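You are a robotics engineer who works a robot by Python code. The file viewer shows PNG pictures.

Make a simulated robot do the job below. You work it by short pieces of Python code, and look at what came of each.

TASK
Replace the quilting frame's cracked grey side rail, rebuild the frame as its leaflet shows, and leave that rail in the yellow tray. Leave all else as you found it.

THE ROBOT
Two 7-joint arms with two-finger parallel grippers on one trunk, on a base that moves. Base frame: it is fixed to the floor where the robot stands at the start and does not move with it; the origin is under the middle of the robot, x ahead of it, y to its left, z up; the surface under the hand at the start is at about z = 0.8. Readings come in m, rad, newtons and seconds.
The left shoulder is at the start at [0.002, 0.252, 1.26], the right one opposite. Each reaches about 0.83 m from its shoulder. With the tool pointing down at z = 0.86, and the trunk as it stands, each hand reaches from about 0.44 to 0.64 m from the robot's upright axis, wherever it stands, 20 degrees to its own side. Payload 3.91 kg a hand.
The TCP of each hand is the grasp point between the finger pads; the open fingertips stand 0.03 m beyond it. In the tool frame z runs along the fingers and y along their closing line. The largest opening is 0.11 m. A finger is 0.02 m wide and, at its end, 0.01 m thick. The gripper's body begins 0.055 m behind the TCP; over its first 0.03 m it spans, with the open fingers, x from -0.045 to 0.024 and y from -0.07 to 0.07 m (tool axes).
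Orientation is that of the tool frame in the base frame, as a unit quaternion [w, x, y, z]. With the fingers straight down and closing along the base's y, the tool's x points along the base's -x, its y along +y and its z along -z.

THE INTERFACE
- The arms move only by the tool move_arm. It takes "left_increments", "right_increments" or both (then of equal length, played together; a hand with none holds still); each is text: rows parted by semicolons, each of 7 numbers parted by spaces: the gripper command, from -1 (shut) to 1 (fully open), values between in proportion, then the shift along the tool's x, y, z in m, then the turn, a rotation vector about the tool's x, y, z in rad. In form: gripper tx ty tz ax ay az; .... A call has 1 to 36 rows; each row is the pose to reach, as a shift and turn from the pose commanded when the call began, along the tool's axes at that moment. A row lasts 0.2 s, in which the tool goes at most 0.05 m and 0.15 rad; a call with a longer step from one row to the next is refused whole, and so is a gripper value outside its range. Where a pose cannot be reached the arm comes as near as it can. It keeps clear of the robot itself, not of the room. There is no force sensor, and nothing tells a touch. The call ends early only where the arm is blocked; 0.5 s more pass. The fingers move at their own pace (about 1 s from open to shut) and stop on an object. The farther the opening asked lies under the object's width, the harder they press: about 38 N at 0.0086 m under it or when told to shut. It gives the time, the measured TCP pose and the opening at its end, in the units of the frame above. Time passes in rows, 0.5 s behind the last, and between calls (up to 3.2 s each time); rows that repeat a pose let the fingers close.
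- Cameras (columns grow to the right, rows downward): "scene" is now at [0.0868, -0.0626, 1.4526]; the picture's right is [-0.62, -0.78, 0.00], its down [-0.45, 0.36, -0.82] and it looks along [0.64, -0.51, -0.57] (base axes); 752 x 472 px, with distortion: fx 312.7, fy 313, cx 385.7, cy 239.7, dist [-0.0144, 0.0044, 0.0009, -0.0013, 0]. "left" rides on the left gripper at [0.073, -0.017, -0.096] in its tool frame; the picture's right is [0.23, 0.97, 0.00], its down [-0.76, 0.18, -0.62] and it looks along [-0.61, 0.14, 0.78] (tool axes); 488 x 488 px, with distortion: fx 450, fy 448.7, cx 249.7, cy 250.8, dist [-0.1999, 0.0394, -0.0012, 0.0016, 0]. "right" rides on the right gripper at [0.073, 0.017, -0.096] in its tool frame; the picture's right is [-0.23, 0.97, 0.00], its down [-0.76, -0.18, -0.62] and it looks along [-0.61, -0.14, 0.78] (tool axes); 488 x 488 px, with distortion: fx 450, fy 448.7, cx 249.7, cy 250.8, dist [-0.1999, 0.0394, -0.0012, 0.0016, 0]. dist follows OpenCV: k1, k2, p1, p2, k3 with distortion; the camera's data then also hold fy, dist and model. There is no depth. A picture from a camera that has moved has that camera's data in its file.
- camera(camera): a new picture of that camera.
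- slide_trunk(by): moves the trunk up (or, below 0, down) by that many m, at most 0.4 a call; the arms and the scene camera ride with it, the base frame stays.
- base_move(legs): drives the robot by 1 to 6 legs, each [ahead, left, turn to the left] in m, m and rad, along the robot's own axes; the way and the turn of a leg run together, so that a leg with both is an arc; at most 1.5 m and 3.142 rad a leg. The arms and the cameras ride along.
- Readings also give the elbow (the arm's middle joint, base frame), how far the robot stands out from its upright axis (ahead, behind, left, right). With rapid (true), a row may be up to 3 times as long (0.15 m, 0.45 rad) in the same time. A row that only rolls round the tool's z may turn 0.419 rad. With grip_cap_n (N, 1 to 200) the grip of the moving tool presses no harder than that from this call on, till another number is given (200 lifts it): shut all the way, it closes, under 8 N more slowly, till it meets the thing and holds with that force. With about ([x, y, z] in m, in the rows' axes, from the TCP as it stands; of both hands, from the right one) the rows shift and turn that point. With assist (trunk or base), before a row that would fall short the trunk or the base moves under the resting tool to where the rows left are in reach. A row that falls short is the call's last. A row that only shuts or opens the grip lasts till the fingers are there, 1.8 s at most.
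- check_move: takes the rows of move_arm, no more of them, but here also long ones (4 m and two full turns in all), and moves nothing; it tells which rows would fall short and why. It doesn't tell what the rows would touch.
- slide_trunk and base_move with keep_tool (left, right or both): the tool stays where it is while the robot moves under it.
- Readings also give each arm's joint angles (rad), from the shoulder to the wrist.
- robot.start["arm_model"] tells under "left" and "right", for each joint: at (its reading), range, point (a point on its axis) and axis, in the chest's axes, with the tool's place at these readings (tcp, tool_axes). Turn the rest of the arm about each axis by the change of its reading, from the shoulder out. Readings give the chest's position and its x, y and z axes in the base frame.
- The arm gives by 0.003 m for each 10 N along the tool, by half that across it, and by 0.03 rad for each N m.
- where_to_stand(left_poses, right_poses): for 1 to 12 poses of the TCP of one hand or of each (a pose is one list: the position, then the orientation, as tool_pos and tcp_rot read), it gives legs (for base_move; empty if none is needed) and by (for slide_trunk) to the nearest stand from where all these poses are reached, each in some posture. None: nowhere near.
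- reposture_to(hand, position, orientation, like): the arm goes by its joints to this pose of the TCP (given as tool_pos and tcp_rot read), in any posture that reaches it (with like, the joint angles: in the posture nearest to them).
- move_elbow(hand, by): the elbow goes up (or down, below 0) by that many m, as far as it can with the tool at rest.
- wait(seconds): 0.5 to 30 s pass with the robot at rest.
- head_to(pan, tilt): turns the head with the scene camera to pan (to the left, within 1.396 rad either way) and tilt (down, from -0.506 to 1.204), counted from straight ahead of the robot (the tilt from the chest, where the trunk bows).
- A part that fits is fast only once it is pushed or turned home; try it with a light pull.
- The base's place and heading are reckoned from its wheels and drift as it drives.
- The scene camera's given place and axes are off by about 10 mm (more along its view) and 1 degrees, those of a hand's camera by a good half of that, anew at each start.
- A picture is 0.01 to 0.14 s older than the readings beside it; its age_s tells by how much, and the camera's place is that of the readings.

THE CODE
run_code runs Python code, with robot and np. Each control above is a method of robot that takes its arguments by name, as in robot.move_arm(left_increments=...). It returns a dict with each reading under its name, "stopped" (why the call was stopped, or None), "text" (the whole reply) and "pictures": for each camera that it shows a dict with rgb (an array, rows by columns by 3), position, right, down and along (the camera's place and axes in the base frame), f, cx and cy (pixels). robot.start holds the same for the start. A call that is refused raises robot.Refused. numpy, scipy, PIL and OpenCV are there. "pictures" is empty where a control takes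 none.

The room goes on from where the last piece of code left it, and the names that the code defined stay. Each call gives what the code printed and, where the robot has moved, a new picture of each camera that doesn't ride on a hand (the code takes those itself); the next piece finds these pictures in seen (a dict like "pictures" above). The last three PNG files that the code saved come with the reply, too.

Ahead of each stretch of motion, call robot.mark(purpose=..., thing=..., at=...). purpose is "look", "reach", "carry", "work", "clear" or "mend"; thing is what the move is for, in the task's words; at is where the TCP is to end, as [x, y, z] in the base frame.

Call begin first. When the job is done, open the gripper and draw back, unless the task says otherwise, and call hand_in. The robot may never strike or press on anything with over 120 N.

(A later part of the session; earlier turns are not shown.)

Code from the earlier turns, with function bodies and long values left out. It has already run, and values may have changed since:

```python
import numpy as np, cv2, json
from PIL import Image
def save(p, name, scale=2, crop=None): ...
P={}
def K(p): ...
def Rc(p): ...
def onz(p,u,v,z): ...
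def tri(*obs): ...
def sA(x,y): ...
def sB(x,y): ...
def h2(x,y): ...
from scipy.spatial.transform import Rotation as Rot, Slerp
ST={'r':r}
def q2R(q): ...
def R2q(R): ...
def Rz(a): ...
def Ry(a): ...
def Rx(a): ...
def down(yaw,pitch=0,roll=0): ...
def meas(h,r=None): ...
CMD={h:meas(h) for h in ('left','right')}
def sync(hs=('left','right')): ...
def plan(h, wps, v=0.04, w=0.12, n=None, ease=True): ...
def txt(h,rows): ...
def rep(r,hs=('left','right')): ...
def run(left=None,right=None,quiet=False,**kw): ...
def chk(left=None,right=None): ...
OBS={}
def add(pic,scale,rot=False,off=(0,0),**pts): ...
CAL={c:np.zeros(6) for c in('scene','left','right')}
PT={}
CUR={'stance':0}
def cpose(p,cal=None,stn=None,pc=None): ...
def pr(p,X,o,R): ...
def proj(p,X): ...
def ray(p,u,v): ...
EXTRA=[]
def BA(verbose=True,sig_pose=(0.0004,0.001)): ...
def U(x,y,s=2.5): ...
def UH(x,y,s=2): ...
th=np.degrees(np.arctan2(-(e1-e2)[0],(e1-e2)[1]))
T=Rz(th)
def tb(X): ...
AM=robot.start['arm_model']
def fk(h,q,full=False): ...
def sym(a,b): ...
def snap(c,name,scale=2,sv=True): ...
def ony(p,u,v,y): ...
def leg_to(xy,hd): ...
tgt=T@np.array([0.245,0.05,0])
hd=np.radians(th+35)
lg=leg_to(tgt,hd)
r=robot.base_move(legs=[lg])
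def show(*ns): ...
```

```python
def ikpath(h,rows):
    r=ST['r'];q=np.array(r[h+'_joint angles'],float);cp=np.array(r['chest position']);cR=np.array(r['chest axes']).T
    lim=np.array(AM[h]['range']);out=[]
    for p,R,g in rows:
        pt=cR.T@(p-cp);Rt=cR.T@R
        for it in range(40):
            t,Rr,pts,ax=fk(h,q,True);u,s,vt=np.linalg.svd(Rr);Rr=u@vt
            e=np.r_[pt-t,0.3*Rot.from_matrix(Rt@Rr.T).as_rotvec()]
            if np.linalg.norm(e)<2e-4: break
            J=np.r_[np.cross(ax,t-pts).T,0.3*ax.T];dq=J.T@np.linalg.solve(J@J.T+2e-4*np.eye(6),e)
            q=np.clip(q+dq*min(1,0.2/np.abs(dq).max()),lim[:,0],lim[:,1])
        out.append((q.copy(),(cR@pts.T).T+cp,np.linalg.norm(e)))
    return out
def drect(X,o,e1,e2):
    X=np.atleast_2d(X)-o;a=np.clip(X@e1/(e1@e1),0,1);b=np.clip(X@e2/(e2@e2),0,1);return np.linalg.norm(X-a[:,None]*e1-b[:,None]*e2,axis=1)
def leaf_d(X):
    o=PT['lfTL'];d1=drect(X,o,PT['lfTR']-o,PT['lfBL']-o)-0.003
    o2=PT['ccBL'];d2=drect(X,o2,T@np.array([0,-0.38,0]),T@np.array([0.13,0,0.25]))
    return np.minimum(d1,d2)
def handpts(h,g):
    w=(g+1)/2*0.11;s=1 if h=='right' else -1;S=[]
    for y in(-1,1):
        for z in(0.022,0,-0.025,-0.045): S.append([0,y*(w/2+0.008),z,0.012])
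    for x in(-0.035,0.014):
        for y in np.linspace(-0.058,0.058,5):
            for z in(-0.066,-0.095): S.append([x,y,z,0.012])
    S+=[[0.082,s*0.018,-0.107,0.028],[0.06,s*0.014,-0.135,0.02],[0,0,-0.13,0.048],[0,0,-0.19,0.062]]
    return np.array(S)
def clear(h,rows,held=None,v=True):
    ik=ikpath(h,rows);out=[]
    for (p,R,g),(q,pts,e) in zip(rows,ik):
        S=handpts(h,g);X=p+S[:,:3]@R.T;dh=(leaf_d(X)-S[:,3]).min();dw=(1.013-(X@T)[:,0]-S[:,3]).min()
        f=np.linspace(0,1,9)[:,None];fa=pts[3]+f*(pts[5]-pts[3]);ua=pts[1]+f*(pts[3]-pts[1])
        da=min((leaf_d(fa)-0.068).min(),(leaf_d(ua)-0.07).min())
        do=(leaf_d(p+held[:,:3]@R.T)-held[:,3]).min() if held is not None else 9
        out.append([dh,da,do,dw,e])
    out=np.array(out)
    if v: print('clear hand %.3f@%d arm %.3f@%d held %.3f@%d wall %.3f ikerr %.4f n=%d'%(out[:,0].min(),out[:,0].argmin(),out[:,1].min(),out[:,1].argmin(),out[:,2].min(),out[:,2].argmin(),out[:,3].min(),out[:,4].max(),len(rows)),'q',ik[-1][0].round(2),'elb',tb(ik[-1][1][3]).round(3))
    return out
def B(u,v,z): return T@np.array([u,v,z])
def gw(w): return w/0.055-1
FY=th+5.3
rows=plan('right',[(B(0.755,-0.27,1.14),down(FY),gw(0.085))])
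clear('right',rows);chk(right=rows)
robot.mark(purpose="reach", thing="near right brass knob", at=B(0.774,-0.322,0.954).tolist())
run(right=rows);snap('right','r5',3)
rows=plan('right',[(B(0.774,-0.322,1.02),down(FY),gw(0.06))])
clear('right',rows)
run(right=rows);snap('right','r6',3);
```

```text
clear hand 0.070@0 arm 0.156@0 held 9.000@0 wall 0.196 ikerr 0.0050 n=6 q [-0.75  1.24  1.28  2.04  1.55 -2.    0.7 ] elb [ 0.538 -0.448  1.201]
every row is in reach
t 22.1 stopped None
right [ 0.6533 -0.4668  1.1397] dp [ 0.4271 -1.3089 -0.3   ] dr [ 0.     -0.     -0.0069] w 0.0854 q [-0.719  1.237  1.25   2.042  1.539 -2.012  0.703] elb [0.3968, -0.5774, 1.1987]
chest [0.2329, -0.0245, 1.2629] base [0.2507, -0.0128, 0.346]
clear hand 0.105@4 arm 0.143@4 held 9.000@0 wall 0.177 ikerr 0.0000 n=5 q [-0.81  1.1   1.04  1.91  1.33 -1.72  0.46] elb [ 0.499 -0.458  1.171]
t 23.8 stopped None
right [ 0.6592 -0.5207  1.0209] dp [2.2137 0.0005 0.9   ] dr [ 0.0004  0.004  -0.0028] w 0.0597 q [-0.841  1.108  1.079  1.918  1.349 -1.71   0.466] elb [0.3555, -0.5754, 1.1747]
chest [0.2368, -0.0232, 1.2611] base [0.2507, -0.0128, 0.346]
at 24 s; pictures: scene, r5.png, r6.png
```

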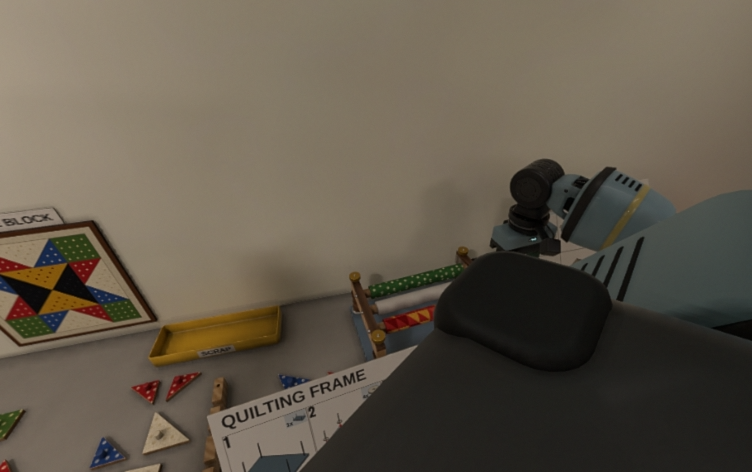

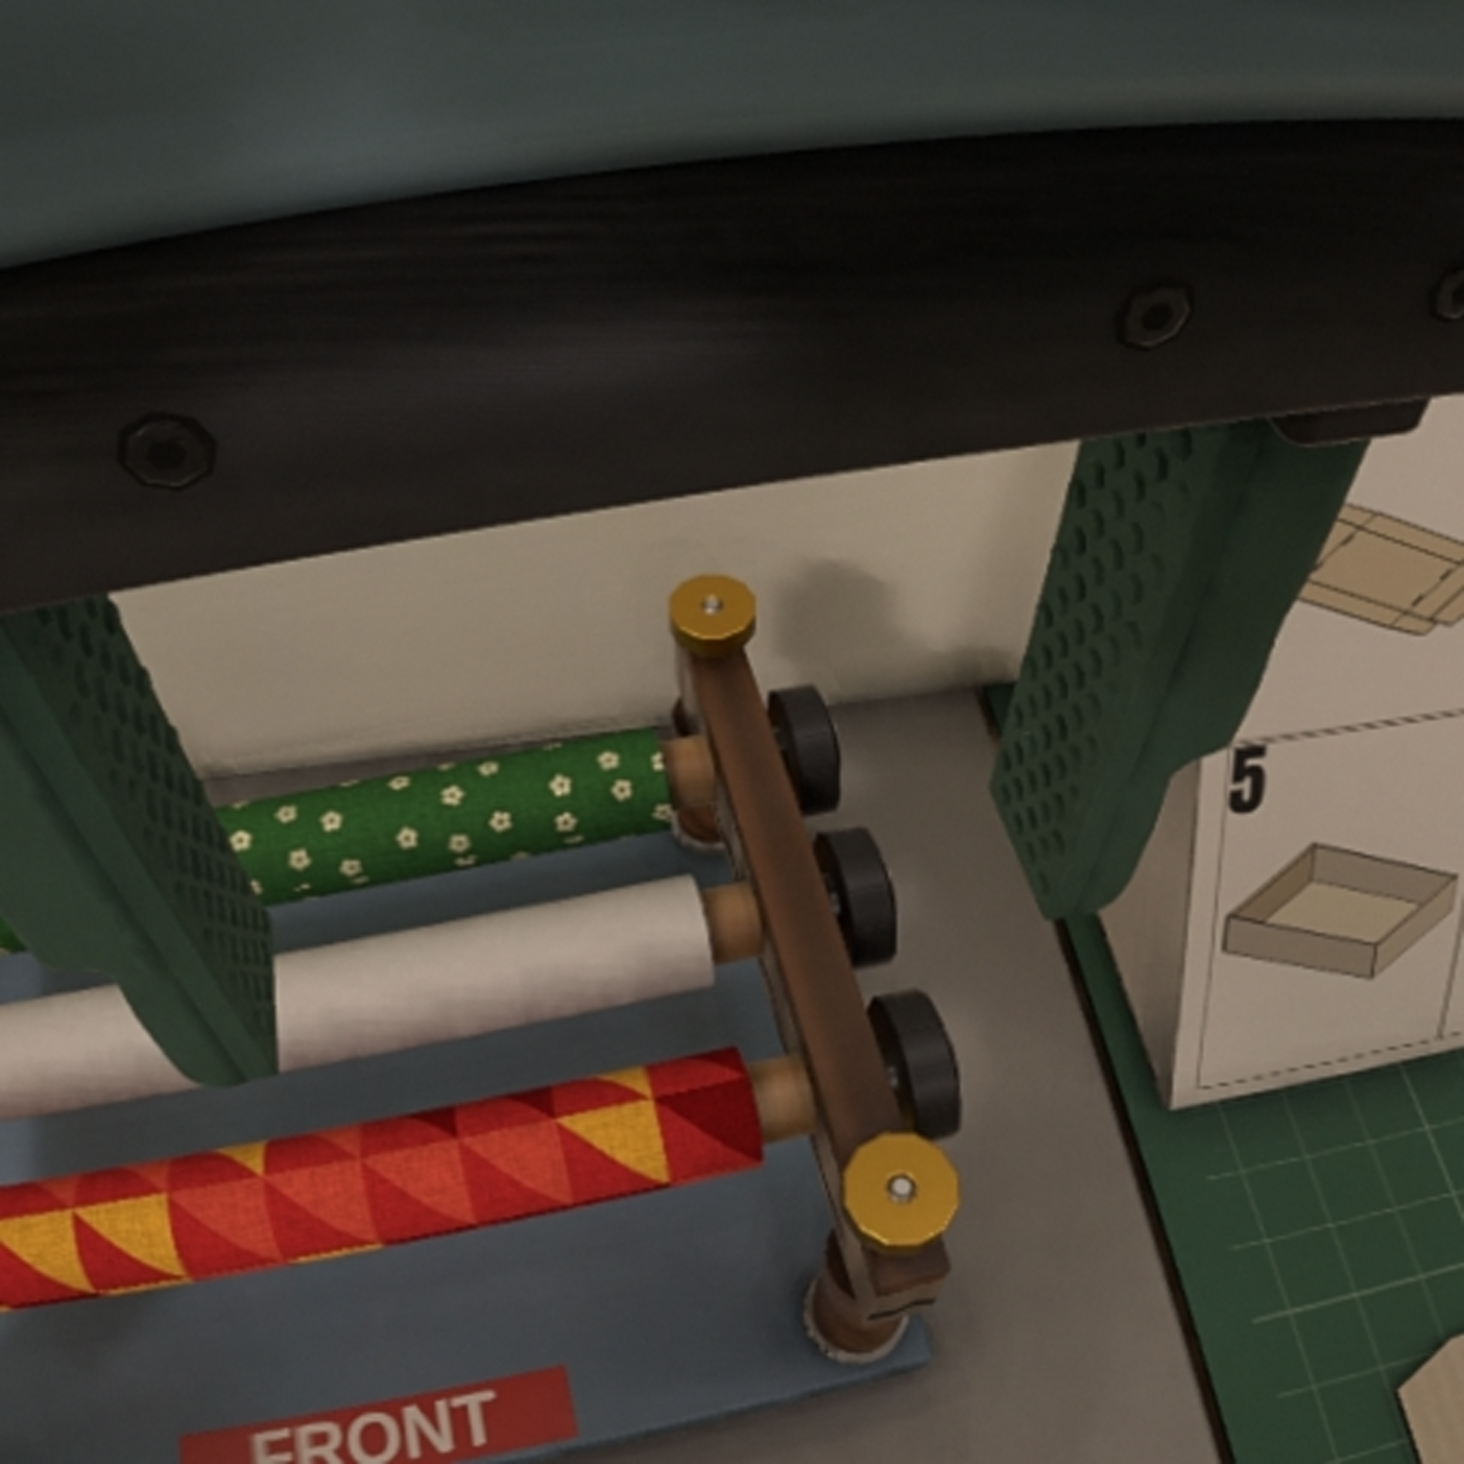

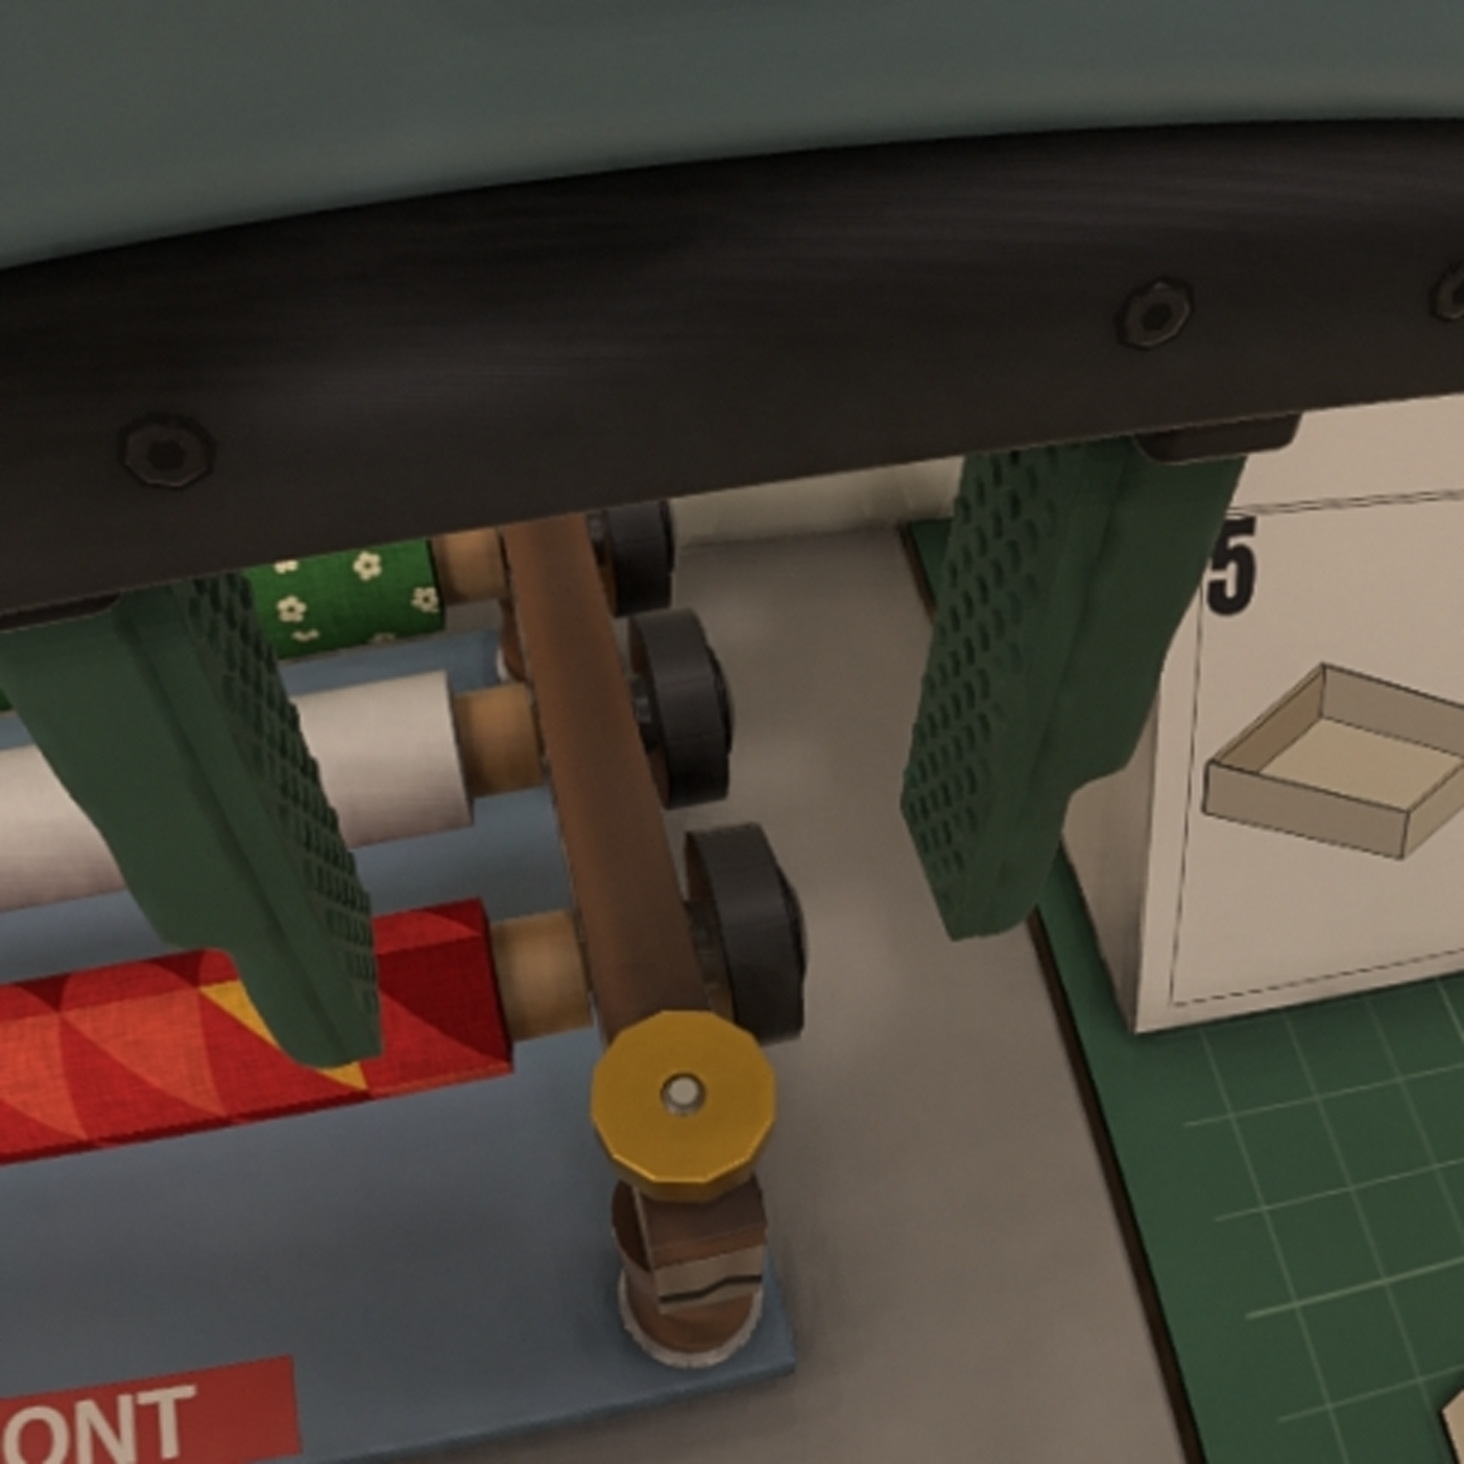

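```python
add('r5',3,True,kFR=(711,603),kNR=(902,1186),lab4=(565,1367),lab3=(577,1435),lab1=(179,1437),bNR=(930,1362),ccBL=(1171,1108),cd1=(1313,844),cd2=(1227,915),cd3=(1375,943),cd4=(1371,977),cd5=(1224,949),tbk=(973,688),
    yt1=(556,1113),yt2=(650,1099),yt3=(667,1181),fl1=(608,759),fl2=(622,790),fl3=(560,785),fl4=(566,821),fl5=(500,821),fl6=(452,795),fl7=(407,837),fl8=(331,820))
add('r6',3,True,kNR=(683,1090),lab4=(291,1356),lab3=(302,1453),bNR=(794,1374),ccBL=(1137,1033),cd1=(1323,664),cd2=(1209,760),cd3=(1408,811),cd4=(1404,858),cd5=(1205,812),fl2=(367,565),fl4=(290,610),yt1=(200,987),yt3=(365,1090),tbk=(899,523))
add('r4',3,True,fl1=(901,542),fl2=(914,564),fl3=(869,562),fl4=(873,592),fl5=(824,592),fl6=(784,573),fl7=(753,607),fl8=(691,597),yt1=(934,789),yt2=(1003,769),yt3=(1017,833),tbk=(1109,524))
# tool pose from the picture's camera data
def toolpose(p):
    return meas(p['cam'],p['rd'])
Ms=[]
for k in ['right','r1','r2','r3','r4','r5','r6']:
    t,Rt=toolpose(P[k]);o=Rt.T@(P[k]['position']-t);Rm=Rt.T@Rc(P[k]);Ms.append((o,Rm));print(k,o,Rm[:,2],Rm[:,0])
MO=np.mean([m[0] for m in Ms],0);MR=Rot.from_matrix(np.array([m[1] for m in Ms])).mean().as_matrix();print(MO,MR)
def zoom(items,name='z.png',half=20,sc=9,cols=4):
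    tiles=[]
    for pic,(u,v) in items:
        p=P[pic];rot=p['cam']!='scene';s=-1 if rot else 1;n=2*half*sc
        M=np.array([[s/sc,0,u-s*(n/2)/sc],[0,s/sc,v-s*(n/2)/sc]])
        im=cv2.warpAffine(np.ascontiguousarray(p['rgb']),M,(n,n),flags=cv2.INTER_CUBIC|cv2.WARP_INVERSE_MAP)
        im=np.clip((im/255.)**0.7*255,0,255).astype(np.uint8);c=n//2
        for a,b in(((c-22,c),(c-6,c)),((c+6,c),(c+22,c)),((c,c-22),(c,c-6)),((c,c+6),(c,c+22))): cv2.line(im,a,b,(255,0,255),1)
        cv2.putText(im,pic,(4,14),0,0.5,(255,255,0),1);tiles.append(im)
    while len(tiles)%cols: tiles.append(tiles[0]*0)
    Image.fromarray(np.vstack([np.hstack(tiles[i:i+cols]) for i in range(0,len(tiles),cols)])).save(name)
FO=[('r4',-1,-1,(1084,763)),('r4',1,-1,(1142,897)),('r4',-1,1,(168,942)),('r4',1,1,(167,1092)),
    ('r5',-1,-1,(990,784)),('r5',1,-1,(1045,918)),('r5',-1,1,(270,918)),('r5',1,1,(277,1074)),
    ('r6',-1,-1,(901,804)),('r6',1,-1,(951,939)),('r6',-1,1,(368,900)),('r6',1,1,(381,1054))]
zoom([(k,UH(*xy,3)) for k,sx,sy,xy in FO])
```

```text
right [ 0.0739  0.0167 -0.0944] [-0.607  -0.1418  0.7819] [-0.2282  0.9736 -0.0006]
r1 [ 0.0736  0.017  -0.0956] [-0.6085 -0.1398  0.7811] [-0.2259  0.9742 -0.0016]
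r2 [ 0.0713  0.0162 -0.0945] [-0.6054 -0.1466  0.7823] [-0.2305  0.9731  0.004 ]
r3 [ 0.0734  0.0177 -0.0965] [-0.6065 -0.142   0.7823] [-0.2274  0.9738  0.0004]
r4 [ 0.0731  0.0186 -0.0965] [-0.6057 -0.1435  0.7826] [-0.2291  0.9734  0.0012]
r5 [ 0.0727  0.017  -0.0944] [-0.6065 -0.14    0.7827] [-0.2244  0.9745  0.0005]
r6 [ 0.0747  0.0178 -0.0952] [-0.6071 -0.1425  0.7817] [-0.2265  0.974   0.0017]
[ 0.0732  0.0173 -0.0953] [[-0.2274 -0.7617 -0.6067]
 [ 0.9738 -0.1774 -0.1423]
 [ 0.0008 -0.6232  0.7821]]
at 24 s; pictures: z.png
```

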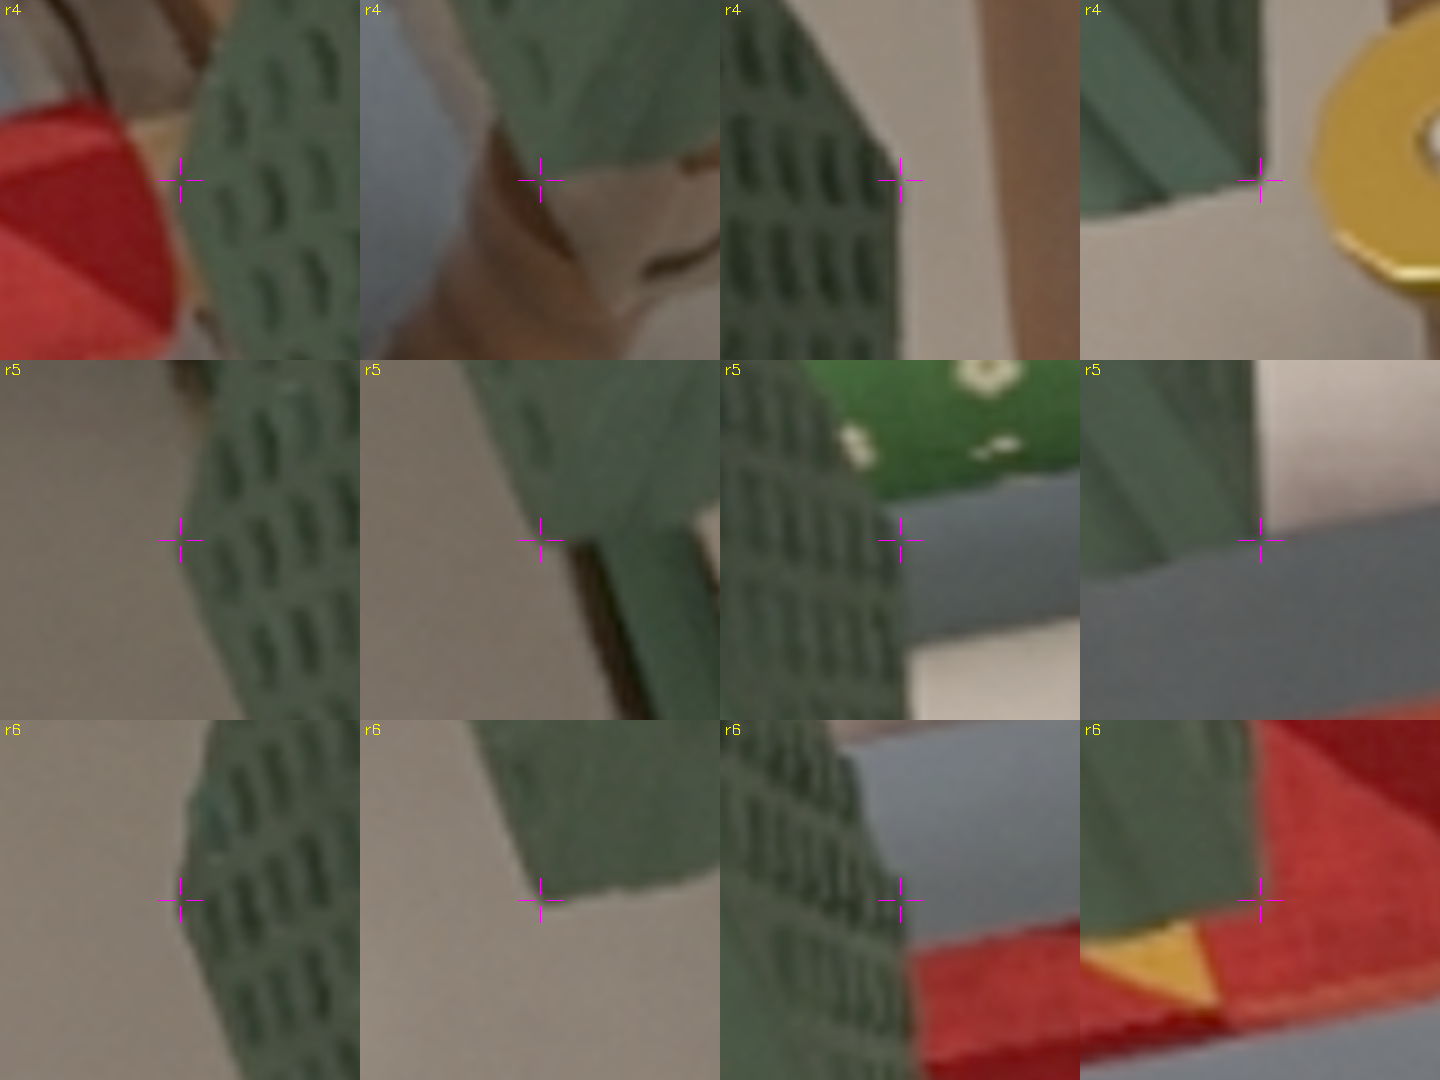

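```python
p=robot.camera(camera='right')['pictures']['right'];print(p['position'],P['r6']['position'],p['along'],P['r6']['along'])
r=robot.wait(seconds=0.5);print(r['right_tool_pos'],ST['r']['right_tool_pos'],r['right_tcp_rot'],ST['r']['right_tcp_rot'],r['chest position'],r['right_width'],r['right_joint angles'])
ST['r']=r
p=robot.camera(camera='right')['pictures']['right'];print(repr(p['position']),p['along'],CMD['right'][0])
MO0=np.array([0.073,0.017,-0.096])
FX={'x':np.array([0.008,0.03,0.0])}
def tcam(cal=None):
    c=(cal or CAL)['right'];return MO0+MR@c[:3],MR@Rot.from_rotvec(c[3:]).as_matrix()
def fres(cal,Xd):
    o,R=tcam(cal);uv=np.array([UH(*f[3],3) for f in FO]);sx=np.array([f[1] for f in FO]);sy=np.array([f[2] for f in FO])
    w=np.array([{'r4':0.11,'r5':0.085,'r6':0.06}[f[0]] for f in FO])
    def g(x):
        X=np.stack([sx*x[0],sy*(w/2+x[2]),x[1]+0*w],1)
        return np.r_[((pr(P['r4'],X,o,R)-uv)/0.7).ravel(),(x[1]-0.03)/0.001,x[2]/0.001]
    x=FX['x'].copy()
    for it in range(3):
        e=g(x);J=np.stack([(g(x+1e-6*d)-e)/1e-6 for d in np.eye(3)],1);x=x-np.linalg.lstsq(J,e,rcond=None)[0]
    FX['last']=x;return g(x)
BA(sig_pose=(0.0005,0.001));print('fingers before',fres(CAL,None).round(1),FX['last'])
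EXTRA[:]=[fres]
BA(sig_pose=(0.0005,0.001));print('fingers after',fres(CAL,None).round(1),FX['last'])
show('kFL','kNL','kFR','kNR','bNR','lab3','lab4','tbk','yt2','fl2')
```

```text
[ 0.5895 -0.4894  1.1164] [ 0.5895 -0.4894  1.1164] [ 0.5671 -0.2522 -0.784 ] [ 0.5671 -0.2522 -0.784 ]
[0.6591, -0.5206, 1.0211] [0.6592, -0.5207, 1.0209] [-0.002, 0.093, 0.996, 0.0] [-0.002, 0.093, 0.996, 0.0] [0.2367, -0.0233, 1.2611] 0.0597 [-0.841, 1.108, 1.079, 1.918, 1.349, -1.71, 0.468]
array([ 0.5894, -0.4893,  1.1166]) [ 0.5675 -0.2523 -0.7837] [ 0.657  -0.5207  1.02  ]
scene [ -1.6   6.3   1.5  12.7 -12.   25.7] +- [1.3 2.6 2.2 2.1 2.1 1.9]
left [-2.6  2.   0.6 -1.5 14.5 -5.7] +- [1.5 2.2 2.8 2.7 2.6 2.1]
right [-5.   5.  -8.3 -4.2  0.2 -2.3] +- [1.2 2.  2.2 2.6 2.2 2.1]
{0: array([ 0.0013, -0.0023,  0.009 ])}
l1 rms 0.32 [ 0.   0.   0.   0.  -0.1  0.1] []
l2 rms 0.26 [-0.3  0.   0.2  0.1  0.4  0. ] []
l4 rms 0.21 [ 0.2  0.  -0.2  0.2 -0.   0.1] []
left rms 0.35 [ 0.1  0.   0.   0.  -0.3  0.1] []
r2 rms 0.33 [-0.4  0.1 -0.2  0.2  0.6  0.3] []
r3 rms 0.35 [-0.2  0.1 -0.1  0.1  0.5 -0. ] []
r4 rms 0.27 [ 0.3  0.1 -0.2  0.2 -0.   0.3] []
r5 rms 0.33 [-0.3  0.5  0.2  0.4  0.  -0.1] []
r6 rms 0.25 [-0.2 -0.5 -0.2 -0.4  0.4  0.1] []
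right rms 0.59 [ 0.7 -0.4  0.5 -0.6 -1.4 -0.3] [('pN2', [0.1, 2.1])]
s1 rms 0.28 [ 0.  -0.1  0.1 -0.  -0.3 -0.4] []
s2 rms 0.44 [ 0.2  0.2 -0.2 -0.1 -0.1  0.5] [('b3', [-1.9, -0.4])]
s4 rms 0.39 [-0.1 -0.  -0.1 -0.2  0.2  0.5] []
scene rms 0.41 [-0.1  0.1  0.   0.6 -0.1 -0.6] []
fingers before [-4.7 -0.8 -6.8  1.6 -1.4  0.9 -2.3 -0.9 -5.5  0.3 -6.8  0.8 -3.1 -1.6 -3.7 -0.1 -2.   0.6 -3.1 -0.1 -7.2 -1.  -8.6  0.3 -2.4  1.4] [0.0097 0.0276 0.0014]
scene [ -1.4   6.6  -0.3  13.9 -11.   26.1] +- [1.3 1.9 1.5 2.  1.9 1.6]
left [-2.5  1.8 -0.5 -2.4 13.5 -5. ] +- [1.5 1.8 2.2 2.6 2.5 2. ]
right [ -6.5   3.6 -11.   -7.7   1.1  -2.2] +- [0.3 0.6 1.1 2.2 1.9 1.2]
{0: array([ 0.0007, -0.0017,  0.0086])}
l1 rms 0.32 [ 0.  -0.   0.  -0.  -0.1  0.1] []
l2 rms 0.26 [-0.3 -0.   0.2 -0.1  0.2 -0. ] []
l4 rms 0.20 [ 0.2  0.1 -0.2  0.3  0.1  0.1] []
left rms 0.35 [ 0.1  0.   0.   0.  -0.2  0.1] []
r2 rms 0.37 [-0.5  0.5 -0.1  0.7  0.6  0.7] []
r3 rms 0.34 [-0.2 -0.2 -0.2 -0.4  0.7 -0.5] []
r4 rms 0.27 [ 0.2  0.  -0.3  0.1  0.2  0.1] []
r5 rms 0.34 [-0.3  0.5  0.3  0.5  0.  -0.2] []
r6 rms 0.25 [ 0.  -0.6 -0.  -0.3  0.1  0.1] []
right rms 0.64 [ 0.8 -0.4  0.4 -0.5 -1.3 -0.3] [('pN2', [0.1, 2.3])]
s1 rms 0.29 [-0.  -0.   0.1  0.2 -0.2 -0.1] []
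s2 rms 0.43 [ 0.2  0.2 -0.2 -0.1 -0.1  0.6] [('b3', [-1.9, -0.4])]
s4 rms 0.39 [-0.1 -0.1 -0.1 -0.2  0.3  0.3] []
scene rms 0.41 [-0.1 -0.   0.1  0.4 -0.2 -0.8] []
fingers after [ 1.3 -1.3 -0.7  0.8  1.1  1.5  0.5 -0.4 -0.6  0.1 -1.8  0.4  1.  -1.3  0.8  0.   1.6  0.8  0.7 -0.2 -1.5 -1.  -2.4  0.1  0.2  2.6] [0.01   0.0302 0.0026]
kFL base [ 0.8951 -0.2609  0.9411] tb [ 0.9324 -0.0072  0.9411] [3.6 0.9 3.3]
kNL base [ 0.7096 -0.2273  0.9399] tb [ 0.7446 -0.0253  0.9399] [2.1 0.8 3.5]
kFR base [ 0.8445 -0.5568  0.9385] tb [ 0.9642 -0.3057  0.9385] [2.4 1.4 2.7]
kNR base [ 0.6571 -0.5226  0.9389] tb [ 0.7746 -0.3238  0.9389] [0.8 0.6 2. ]
bNR base [ 0.6342 -0.5383  0.808 ] tb [ 0.7568 -0.3452  0.808 ] [0.8 0.7 2. ]
lab3 base [ 0.6567 -0.4313  0.8195] tb [ 0.7493 -0.236   0.8195] [0.8 0.6 1.9]
lab4 base [ 0.6775 -0.4351  0.8192] tb [ 0.7704 -0.2341  0.8192] [0.8 0.7 1.9]
tbk base [ 0.8679 -0.6895  0.8086] tb [ 1.023  -0.4269  0.8086] [3.1 2.7 4.2]
yt2 base [ 0.705  -0.4791  0.9277] tb [ 0.8088 -0.2689  0.9277] [1.1 0.8 2.4]
fl2 base [ 0.8    -0.5084  0.9229] tb [ 0.9083 -0.2712  0.9229] [1.4 0.7 2. ]
at 24 s; pictures: scene
```

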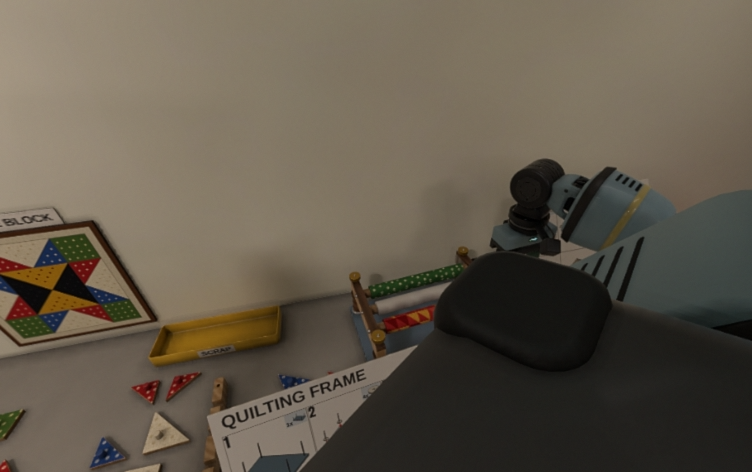

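```python
def fres(cal,Xd):
    o,R=tcam(cal);uv=np.array([UH(*f[3],3) for f in FO]);sx=np.array([f[1] for f in FO]);sy=np.array([f[2] for f in FO])
    w=np.array([FW[f[0]] for f in FO])
    def g(x):
        X=np.stack([sx*x[0],sy*(w/2+x[2]),x[1]+0*w],1)
        return np.r_[((pr(P['r4'],X,o,R)-uv)/0.8).ravel(),(x[1]-0.03)/0.001,x[2]/0.004]
    x=FX['x'].copy()
    for it in range(3):
        e=g(x);J=np.stack([(g(x+1e-6*d)-e)/1e-6 for d in np.eye(3)],1);x=x-np.linalg.lstsq(J,e,rcond=None)[0]
    FX['last']=x;return g(x)
FW={'r4':0.11,'r5':0.0852,'r6':0.0599}
EXTRA[:]=[fres];BA(False,sig_pose=(0.0005,0.001));print(CAL['right'],fres(CAL,None).round(1),FX['last'])
def setF():
    global FO_,FR_,FY
    k=[PT[n] for n in('kNR','kFR','kNL','kFL')];a=(k[1]-k[0])+(k[3]-k[2]);b=(k[2]-k[0])+(k[3]-k[1])
    ya=np.degrees(np.arctan2(a[1],a[0]));yb=np.degrees(np.arctan2(b[1],b[0]))-90;FY=(ya*1+yb*2.4)/3.4;print('yaw',ya,yb,'len',np.linalg.norm(a)/2,np.linalg.norm(b)/2)
    FO_=np.array([k[0][0],k[0][1],0]);FR_=Rz(FY)
setF()
def F(a,b,z): return FO_+FR_@np.array([a,b,z])
def fb(X): return FR_.T@(np.array(X)-FO_)
for n in ['kNR','kFR','kNL','kFL','bNR','yt2','fl2']: print(n,fb(PT[n]))
for xy in [(661,1010),(708,1010),(773,1063),(775,1108),(757,1151),(718,1181),(668,1184),(622,1161),(594,1121),(621,1033)]:
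    X=fb(onz('r6',*UH(*xy,3),0.9375));print(X,np.hypot(*X[:2]).round(4),(np.degrees(np.arctan2(X[1],X[0]))%30).round(1))
def t3(*o): 
    X,e=tri(*[(k,*UH(x,y,3)) for k,x,y in o]);return fb(X),e
print('cap near corner R top',t3(('r5',949,1272),('r6',767,1226)),'L',t3(('r5',877,1285),('r6',651,1246)))
print('rail bottom L',t3(('r5',869,1322),('r6',662,1313)),'R',t3(('r5',934,1309),('r6',760,1296)))
save(np.rot90(P['r6']['rgb'],2)[260:470,150:290],'a.png',7)
save(np.rot90(P['r5']['rgb'],2)[180:470,190:340],'b.png',5)
```

```text
[-0.0065  0.0036 -0.0115 -0.0082  0.0007 -0.002 ] [ 1.3 -1.1 -0.5  0.8  0.8  1.2  0.3 -0.4 -0.8  0.2 -1.9  0.5  1.2 -1.3  1.1 -0.1  1.5  0.7  0.6 -0.1 -1.4 -0.9 -2.2  0.   0.3  0.7] [0.01   0.0303 0.0027]
yaw -10.331004669030127 -9.913734715385601 len 0.1895807424402527 0.3000834441013223
kNR [0.     0.     0.9393]
kFR [ 0.1905 -0.0011  0.9389]
kNL [0.0003 0.3    0.9403]
kFL [0.1889 0.2991 0.9415]
bNR [-0.0198 -0.0195  0.8084]
yt2 [0.0396 0.0511 0.9282]
fl2 [0.1382 0.0388 0.9234]
[0.0145 0.0009 0.9375] 0.0146 3.5
[ 0.0128 -0.0062  0.9375] 0.0143 4.3
[ 0.0019 -0.0136  0.9375] 0.0138 7.8
[-0.0052 -0.0121  0.9375] 0.0132 6.5
[-0.0111 -0.0078  0.9375] 0.0136 5.0
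[-0.0142 -0.0012  0.9375] 0.0143 4.8
[-0.013   0.0059  0.9375] 0.0143 5.6
[-0.008   0.0116  0.9375] 0.0141 4.7
[-0.001   0.0144  0.9375] 0.0144 4.1
[0.0121 0.0077 0.9375] 0.0143 2.4
cap near corner R top (array([-0.0199, -0.0073,  0.9288]), [0.0, 0.0]) L (array([-0.0185,  0.0099,  0.9284]), [0.0002, 0.0002])
rail bottom L (array([-0.0211,  0.0096,  0.9003]), [0.0008, 0.0008]) R (array([-0.0228, -0.0065,  0.9032]), [0.0008, 0.0008])
at 24 s; pictures: a.png, b.png
```

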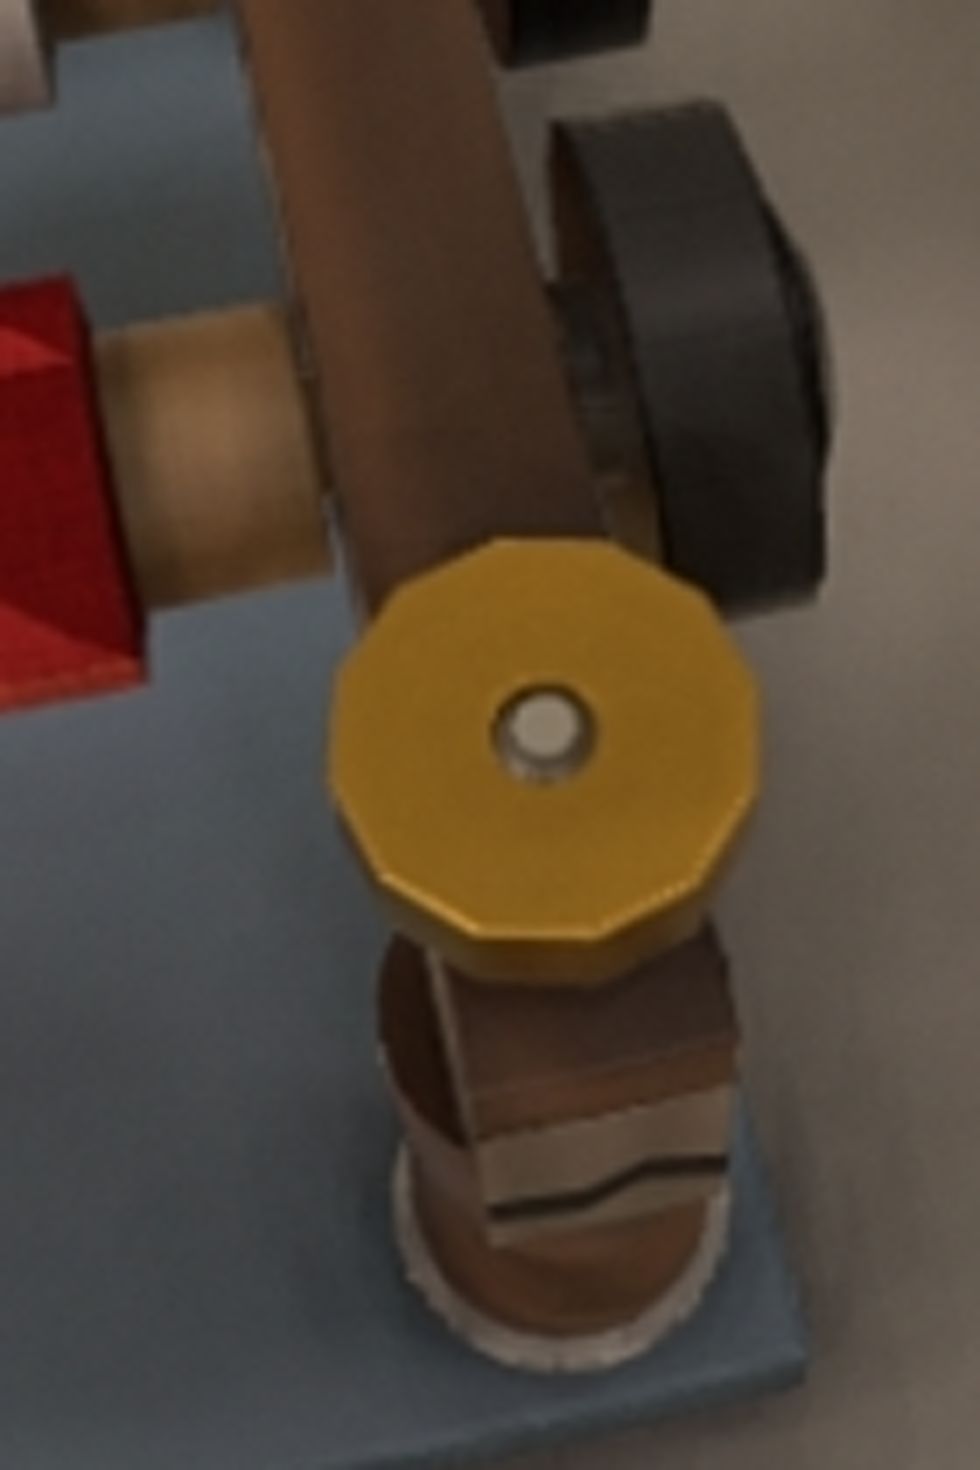

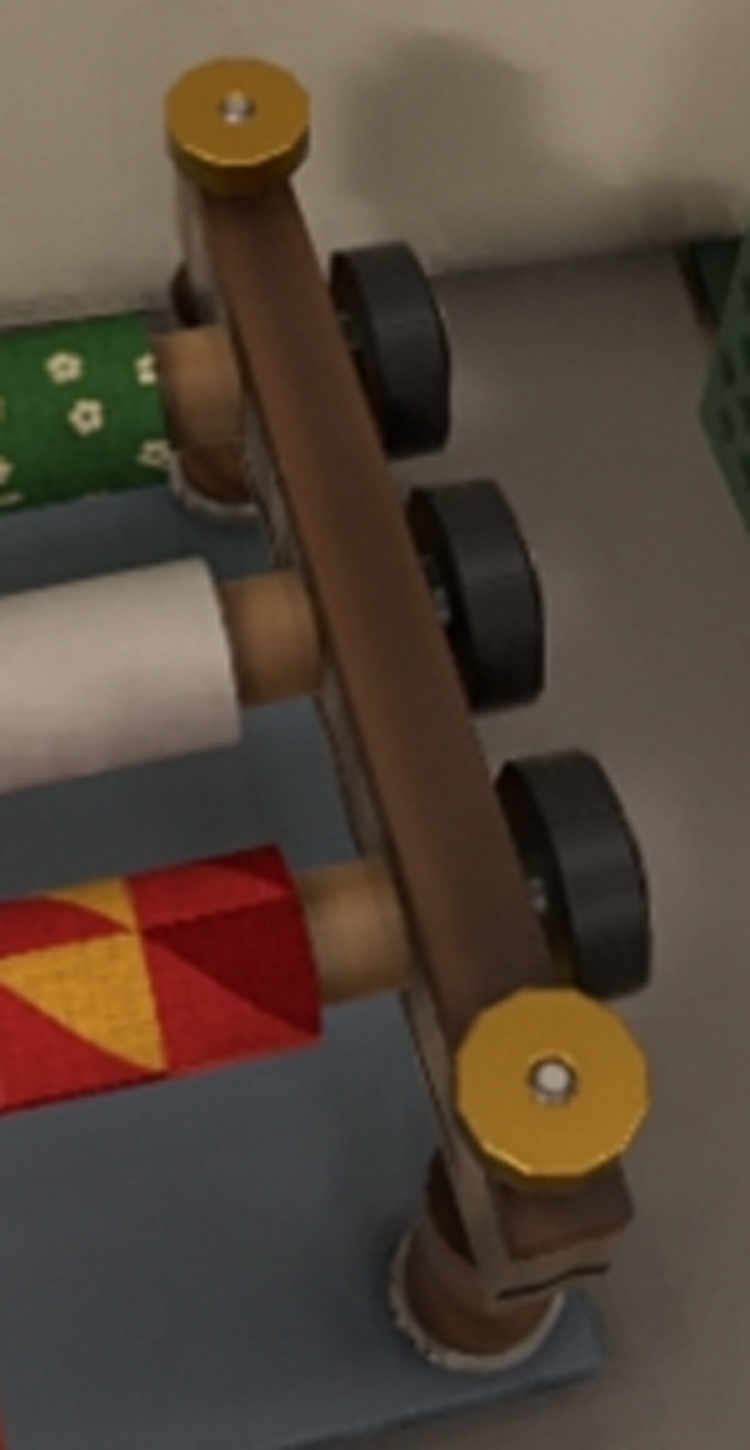

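```python
def ortho(pics,z,u0,u1,v0,v1,res=0.001,name='o.png',grid=0.05,fr=None,sv=True):
    us=np.arange(u1,u0,-res);vs=np.arange(v1,v0,-res);UU,VV=np.meshgrid(us,vs,indexing='ij')
    X=np.stack([UU.ravel(),VV.ravel(),np.full(UU.size,z)],1);X=X@T.T if fr is None else X@FR_.T+FO_
    out=np.zeros(UU.shape+(3,),np.uint8)
    for k in pics:
        p=P[k];o,R=cpose(p);c=(X-o)@R;uv=pr(p,X,o,R);H,W=p['rgb'].shape[:2]
        ok=(c[:,2]>0.02)&(np.hypot(c[:,0],c[:,1])<c[:,2]*(1.6 if p['cam']=='scene' else 1.0))&(uv[:,0]>=0)&(uv[:,0]<W-1)&(uv[:,1]>=0)&(uv[:,1]<H-1)
        if p['cam']=='right': ok&=uv[:,1]<283+uv[:,0]*-0.135+68
        if p['cam']=='left': ok&=uv[:,1]<325+uv[:,0]*0.14
        im=cv2.remap(np.ascontiguousarray(p['rgb']),uv[:,0].reshape(UU.shape).astype(np.float32),uv[:,1].reshape(UU.shape).astype(np.float32),cv2.INTER_CUBIC)
        ok=ok.reshape(UU.shape);out[ok]=im[ok]
    out=np.clip((out/255.)**0.75*255,0,255).astype(np.uint8)
    if grid:
        for u in np.arange(np.ceil(u0/grid)*grid,u1,grid):
            y=int(round((u1-u)/res));out[y:y+1,::3]=(0,255,255);cv2.putText(out,'%.3f'%u,(2,y-2),0,0.4,(255,255,0),1)
        for v in np.arange(np.ceil(v0/grid)*grid,v1,grid):
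            x=int(round((v1-v)/res));out[::3,x:x+1]=(0,255,255);cv2.putText(out,'%.3f'%v,(x+2,12),0,0.4,(255,255,0),1)
    if sv: Image.fromarray(out).save(name)
    return out
ortho(['s2'],0.808,0.33,1.05,-0.95,0.5,name='a.png');
ortho(['r3','r5'],0.808,0.33,1.05,-0.8,-0.1,0.0007,name='b.png');
ortho(['s4','r4'],0.808,0.55,1.05,-0.1,0.5,0.0007,name='c.png');
```

```text
at 24 s; pictures: a.png, b.png, c.png
```

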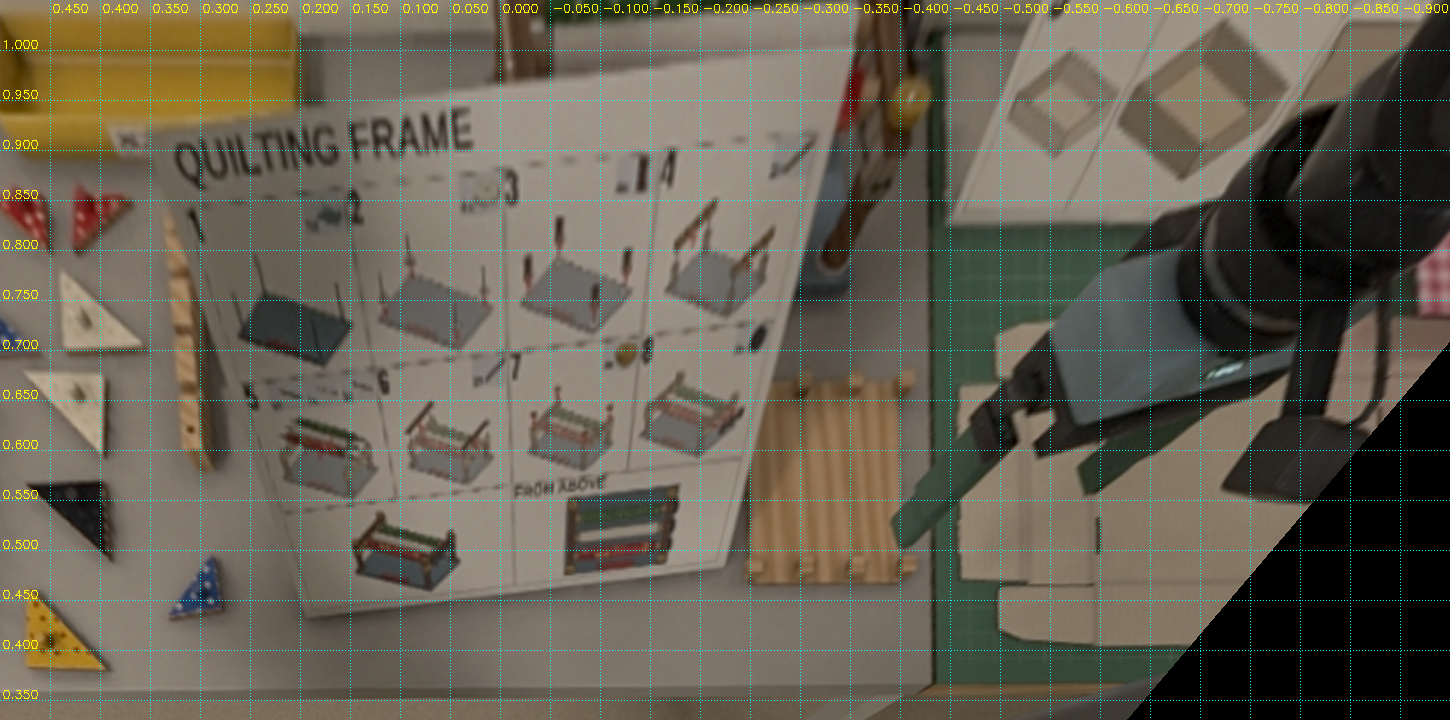

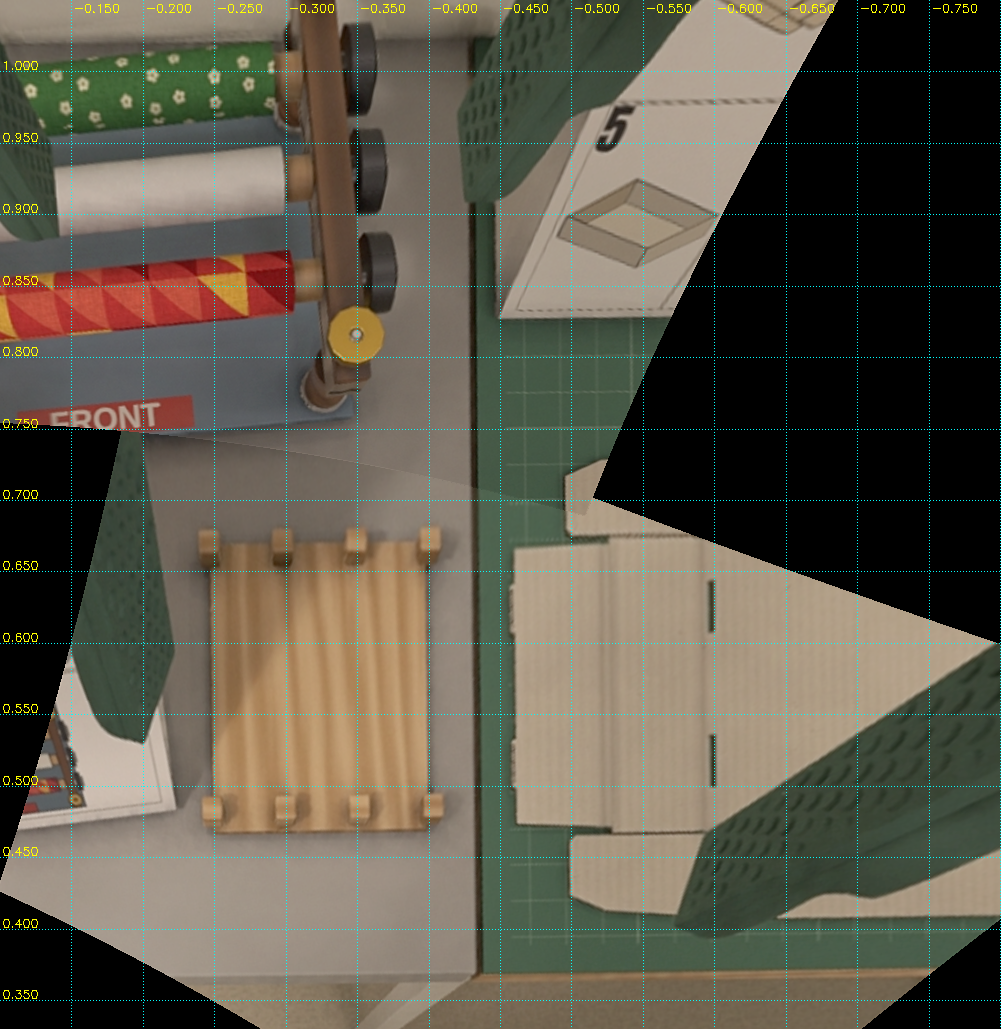

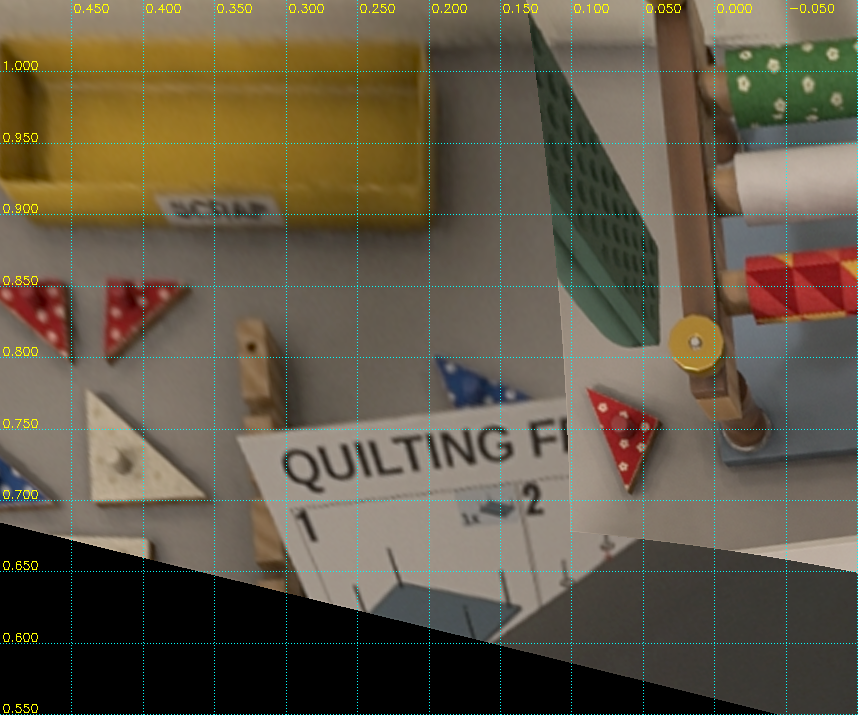

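```python
def tp(k):
    p=P[k] if isinstance(k,str) else k
    R=Rc(p)@MR.T;return np.array(p['position'])-R@MO0,R
def tray_(u,v):   # ray in the tool frame for a right-camera pixel
    p=P['r4'];n=cv2.undistortPointsIter(np.array([[[u,v]]],float),K(p),np.array(p['dist'],float),None,None,(3,50,1e-10))[0,0]
    o,R=tcam();d=R@np.array([n[0],n[1],1.]);return o,d/np.linalg.norm(d)
def intool(u,v,z):
    o,d=tray_(u,v);return o+d*(z-o[2])/d[2]
def tproj(X): return pr(P['r4'],np.array(X,float),*tcam())
NS={'n':7}
def rs(scale=3,sv=True,crop=None):
    k='r%d'%NS['n'];NS['n']+=1;p=snap('right',k,scale,sv and crop is None);t,R=tp(k);p['cmd']=(CMD['right'][0].copy(),CMD['right'][1].copy())
    if crop is not None and sv:
        x0,y0,x1,y1=crop;im=np.rot90(p['rgb'],2)[y0:y1,x0:x1];save(np.clip((im/255.)**0.8*255,0,255).astype(np.uint8),k+'.png',scale)
    print(k,'cam-tool F',fb(t),'dpF',(FR_.T@(t-CMD['right'][0])*1000).round(1),'drF',(FR_.T@Rot.from_matrix(R@CMD['right'][1].T).as_rotvec()*1000).round(1))
    return k
def rep(r,hs=('left','right')):
    for h in hs:
        p,R=meas(h,r)
        print('t',r['t'],r['stopped'],h,'F',fb(p),'dpF',(FR_.T@(p-CMD[h][0])*1000).round(1),'drF',(FR_.T@Rot.from_matrix(R@CMD[h][1].T).as_rotvec()*1000).round(1),'w',r[h+'_width'],'q',np.array(r[h+'_joint angles']).round(2),'elb',tb(r[h+'_elbow']).round(3),'chz',r['chest position'][2])
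def go(wps,v=0.04,w=0.12,n=None,held=None,test=False,hold=0,ease=True,**kw):
    rows=plan('right',wps,v,w,n,ease);rows+=[rows[-1]]*hold
    c=clear('right',rows,held)
    if test: chk(right=rows);return rows
    assert c[:,:4].min()>0.004,'too close'
    return run(right=rows,**kw)
go([(F(0,0,0.959),down(FY-10.5),gw(0.044))],v=0.025)
k=rs(4,crop=(80,130,380,440))
```

```text
clear hand 0.084@3 arm 0.119@3 held 9.000@0 wall 0.177 ikerr 0.0002 n=4 q [-0.83  1.09  0.9   1.87  1.28 -1.54  0.62] elb [ 0.496 -0.457  1.168]
t 25.7 None right F [0.0009 0.0003 0.9587] dpF [ 0.9  0.3 -0.3] drF [-6.   2.  -3.4] w 0.0438 q [-0.83  1.1   0.88  1.86  1.27 -1.54  0.63] elb [ 0.497 -0.458  1.168] chz 1.2643
r7 cam-tool F [0.     0.0011 0.9569] dpF [ 0.   1.1 -2.1] drF [-5.2  0.8 -2.8]
at 26 s; pictures: scene, r7.png
```

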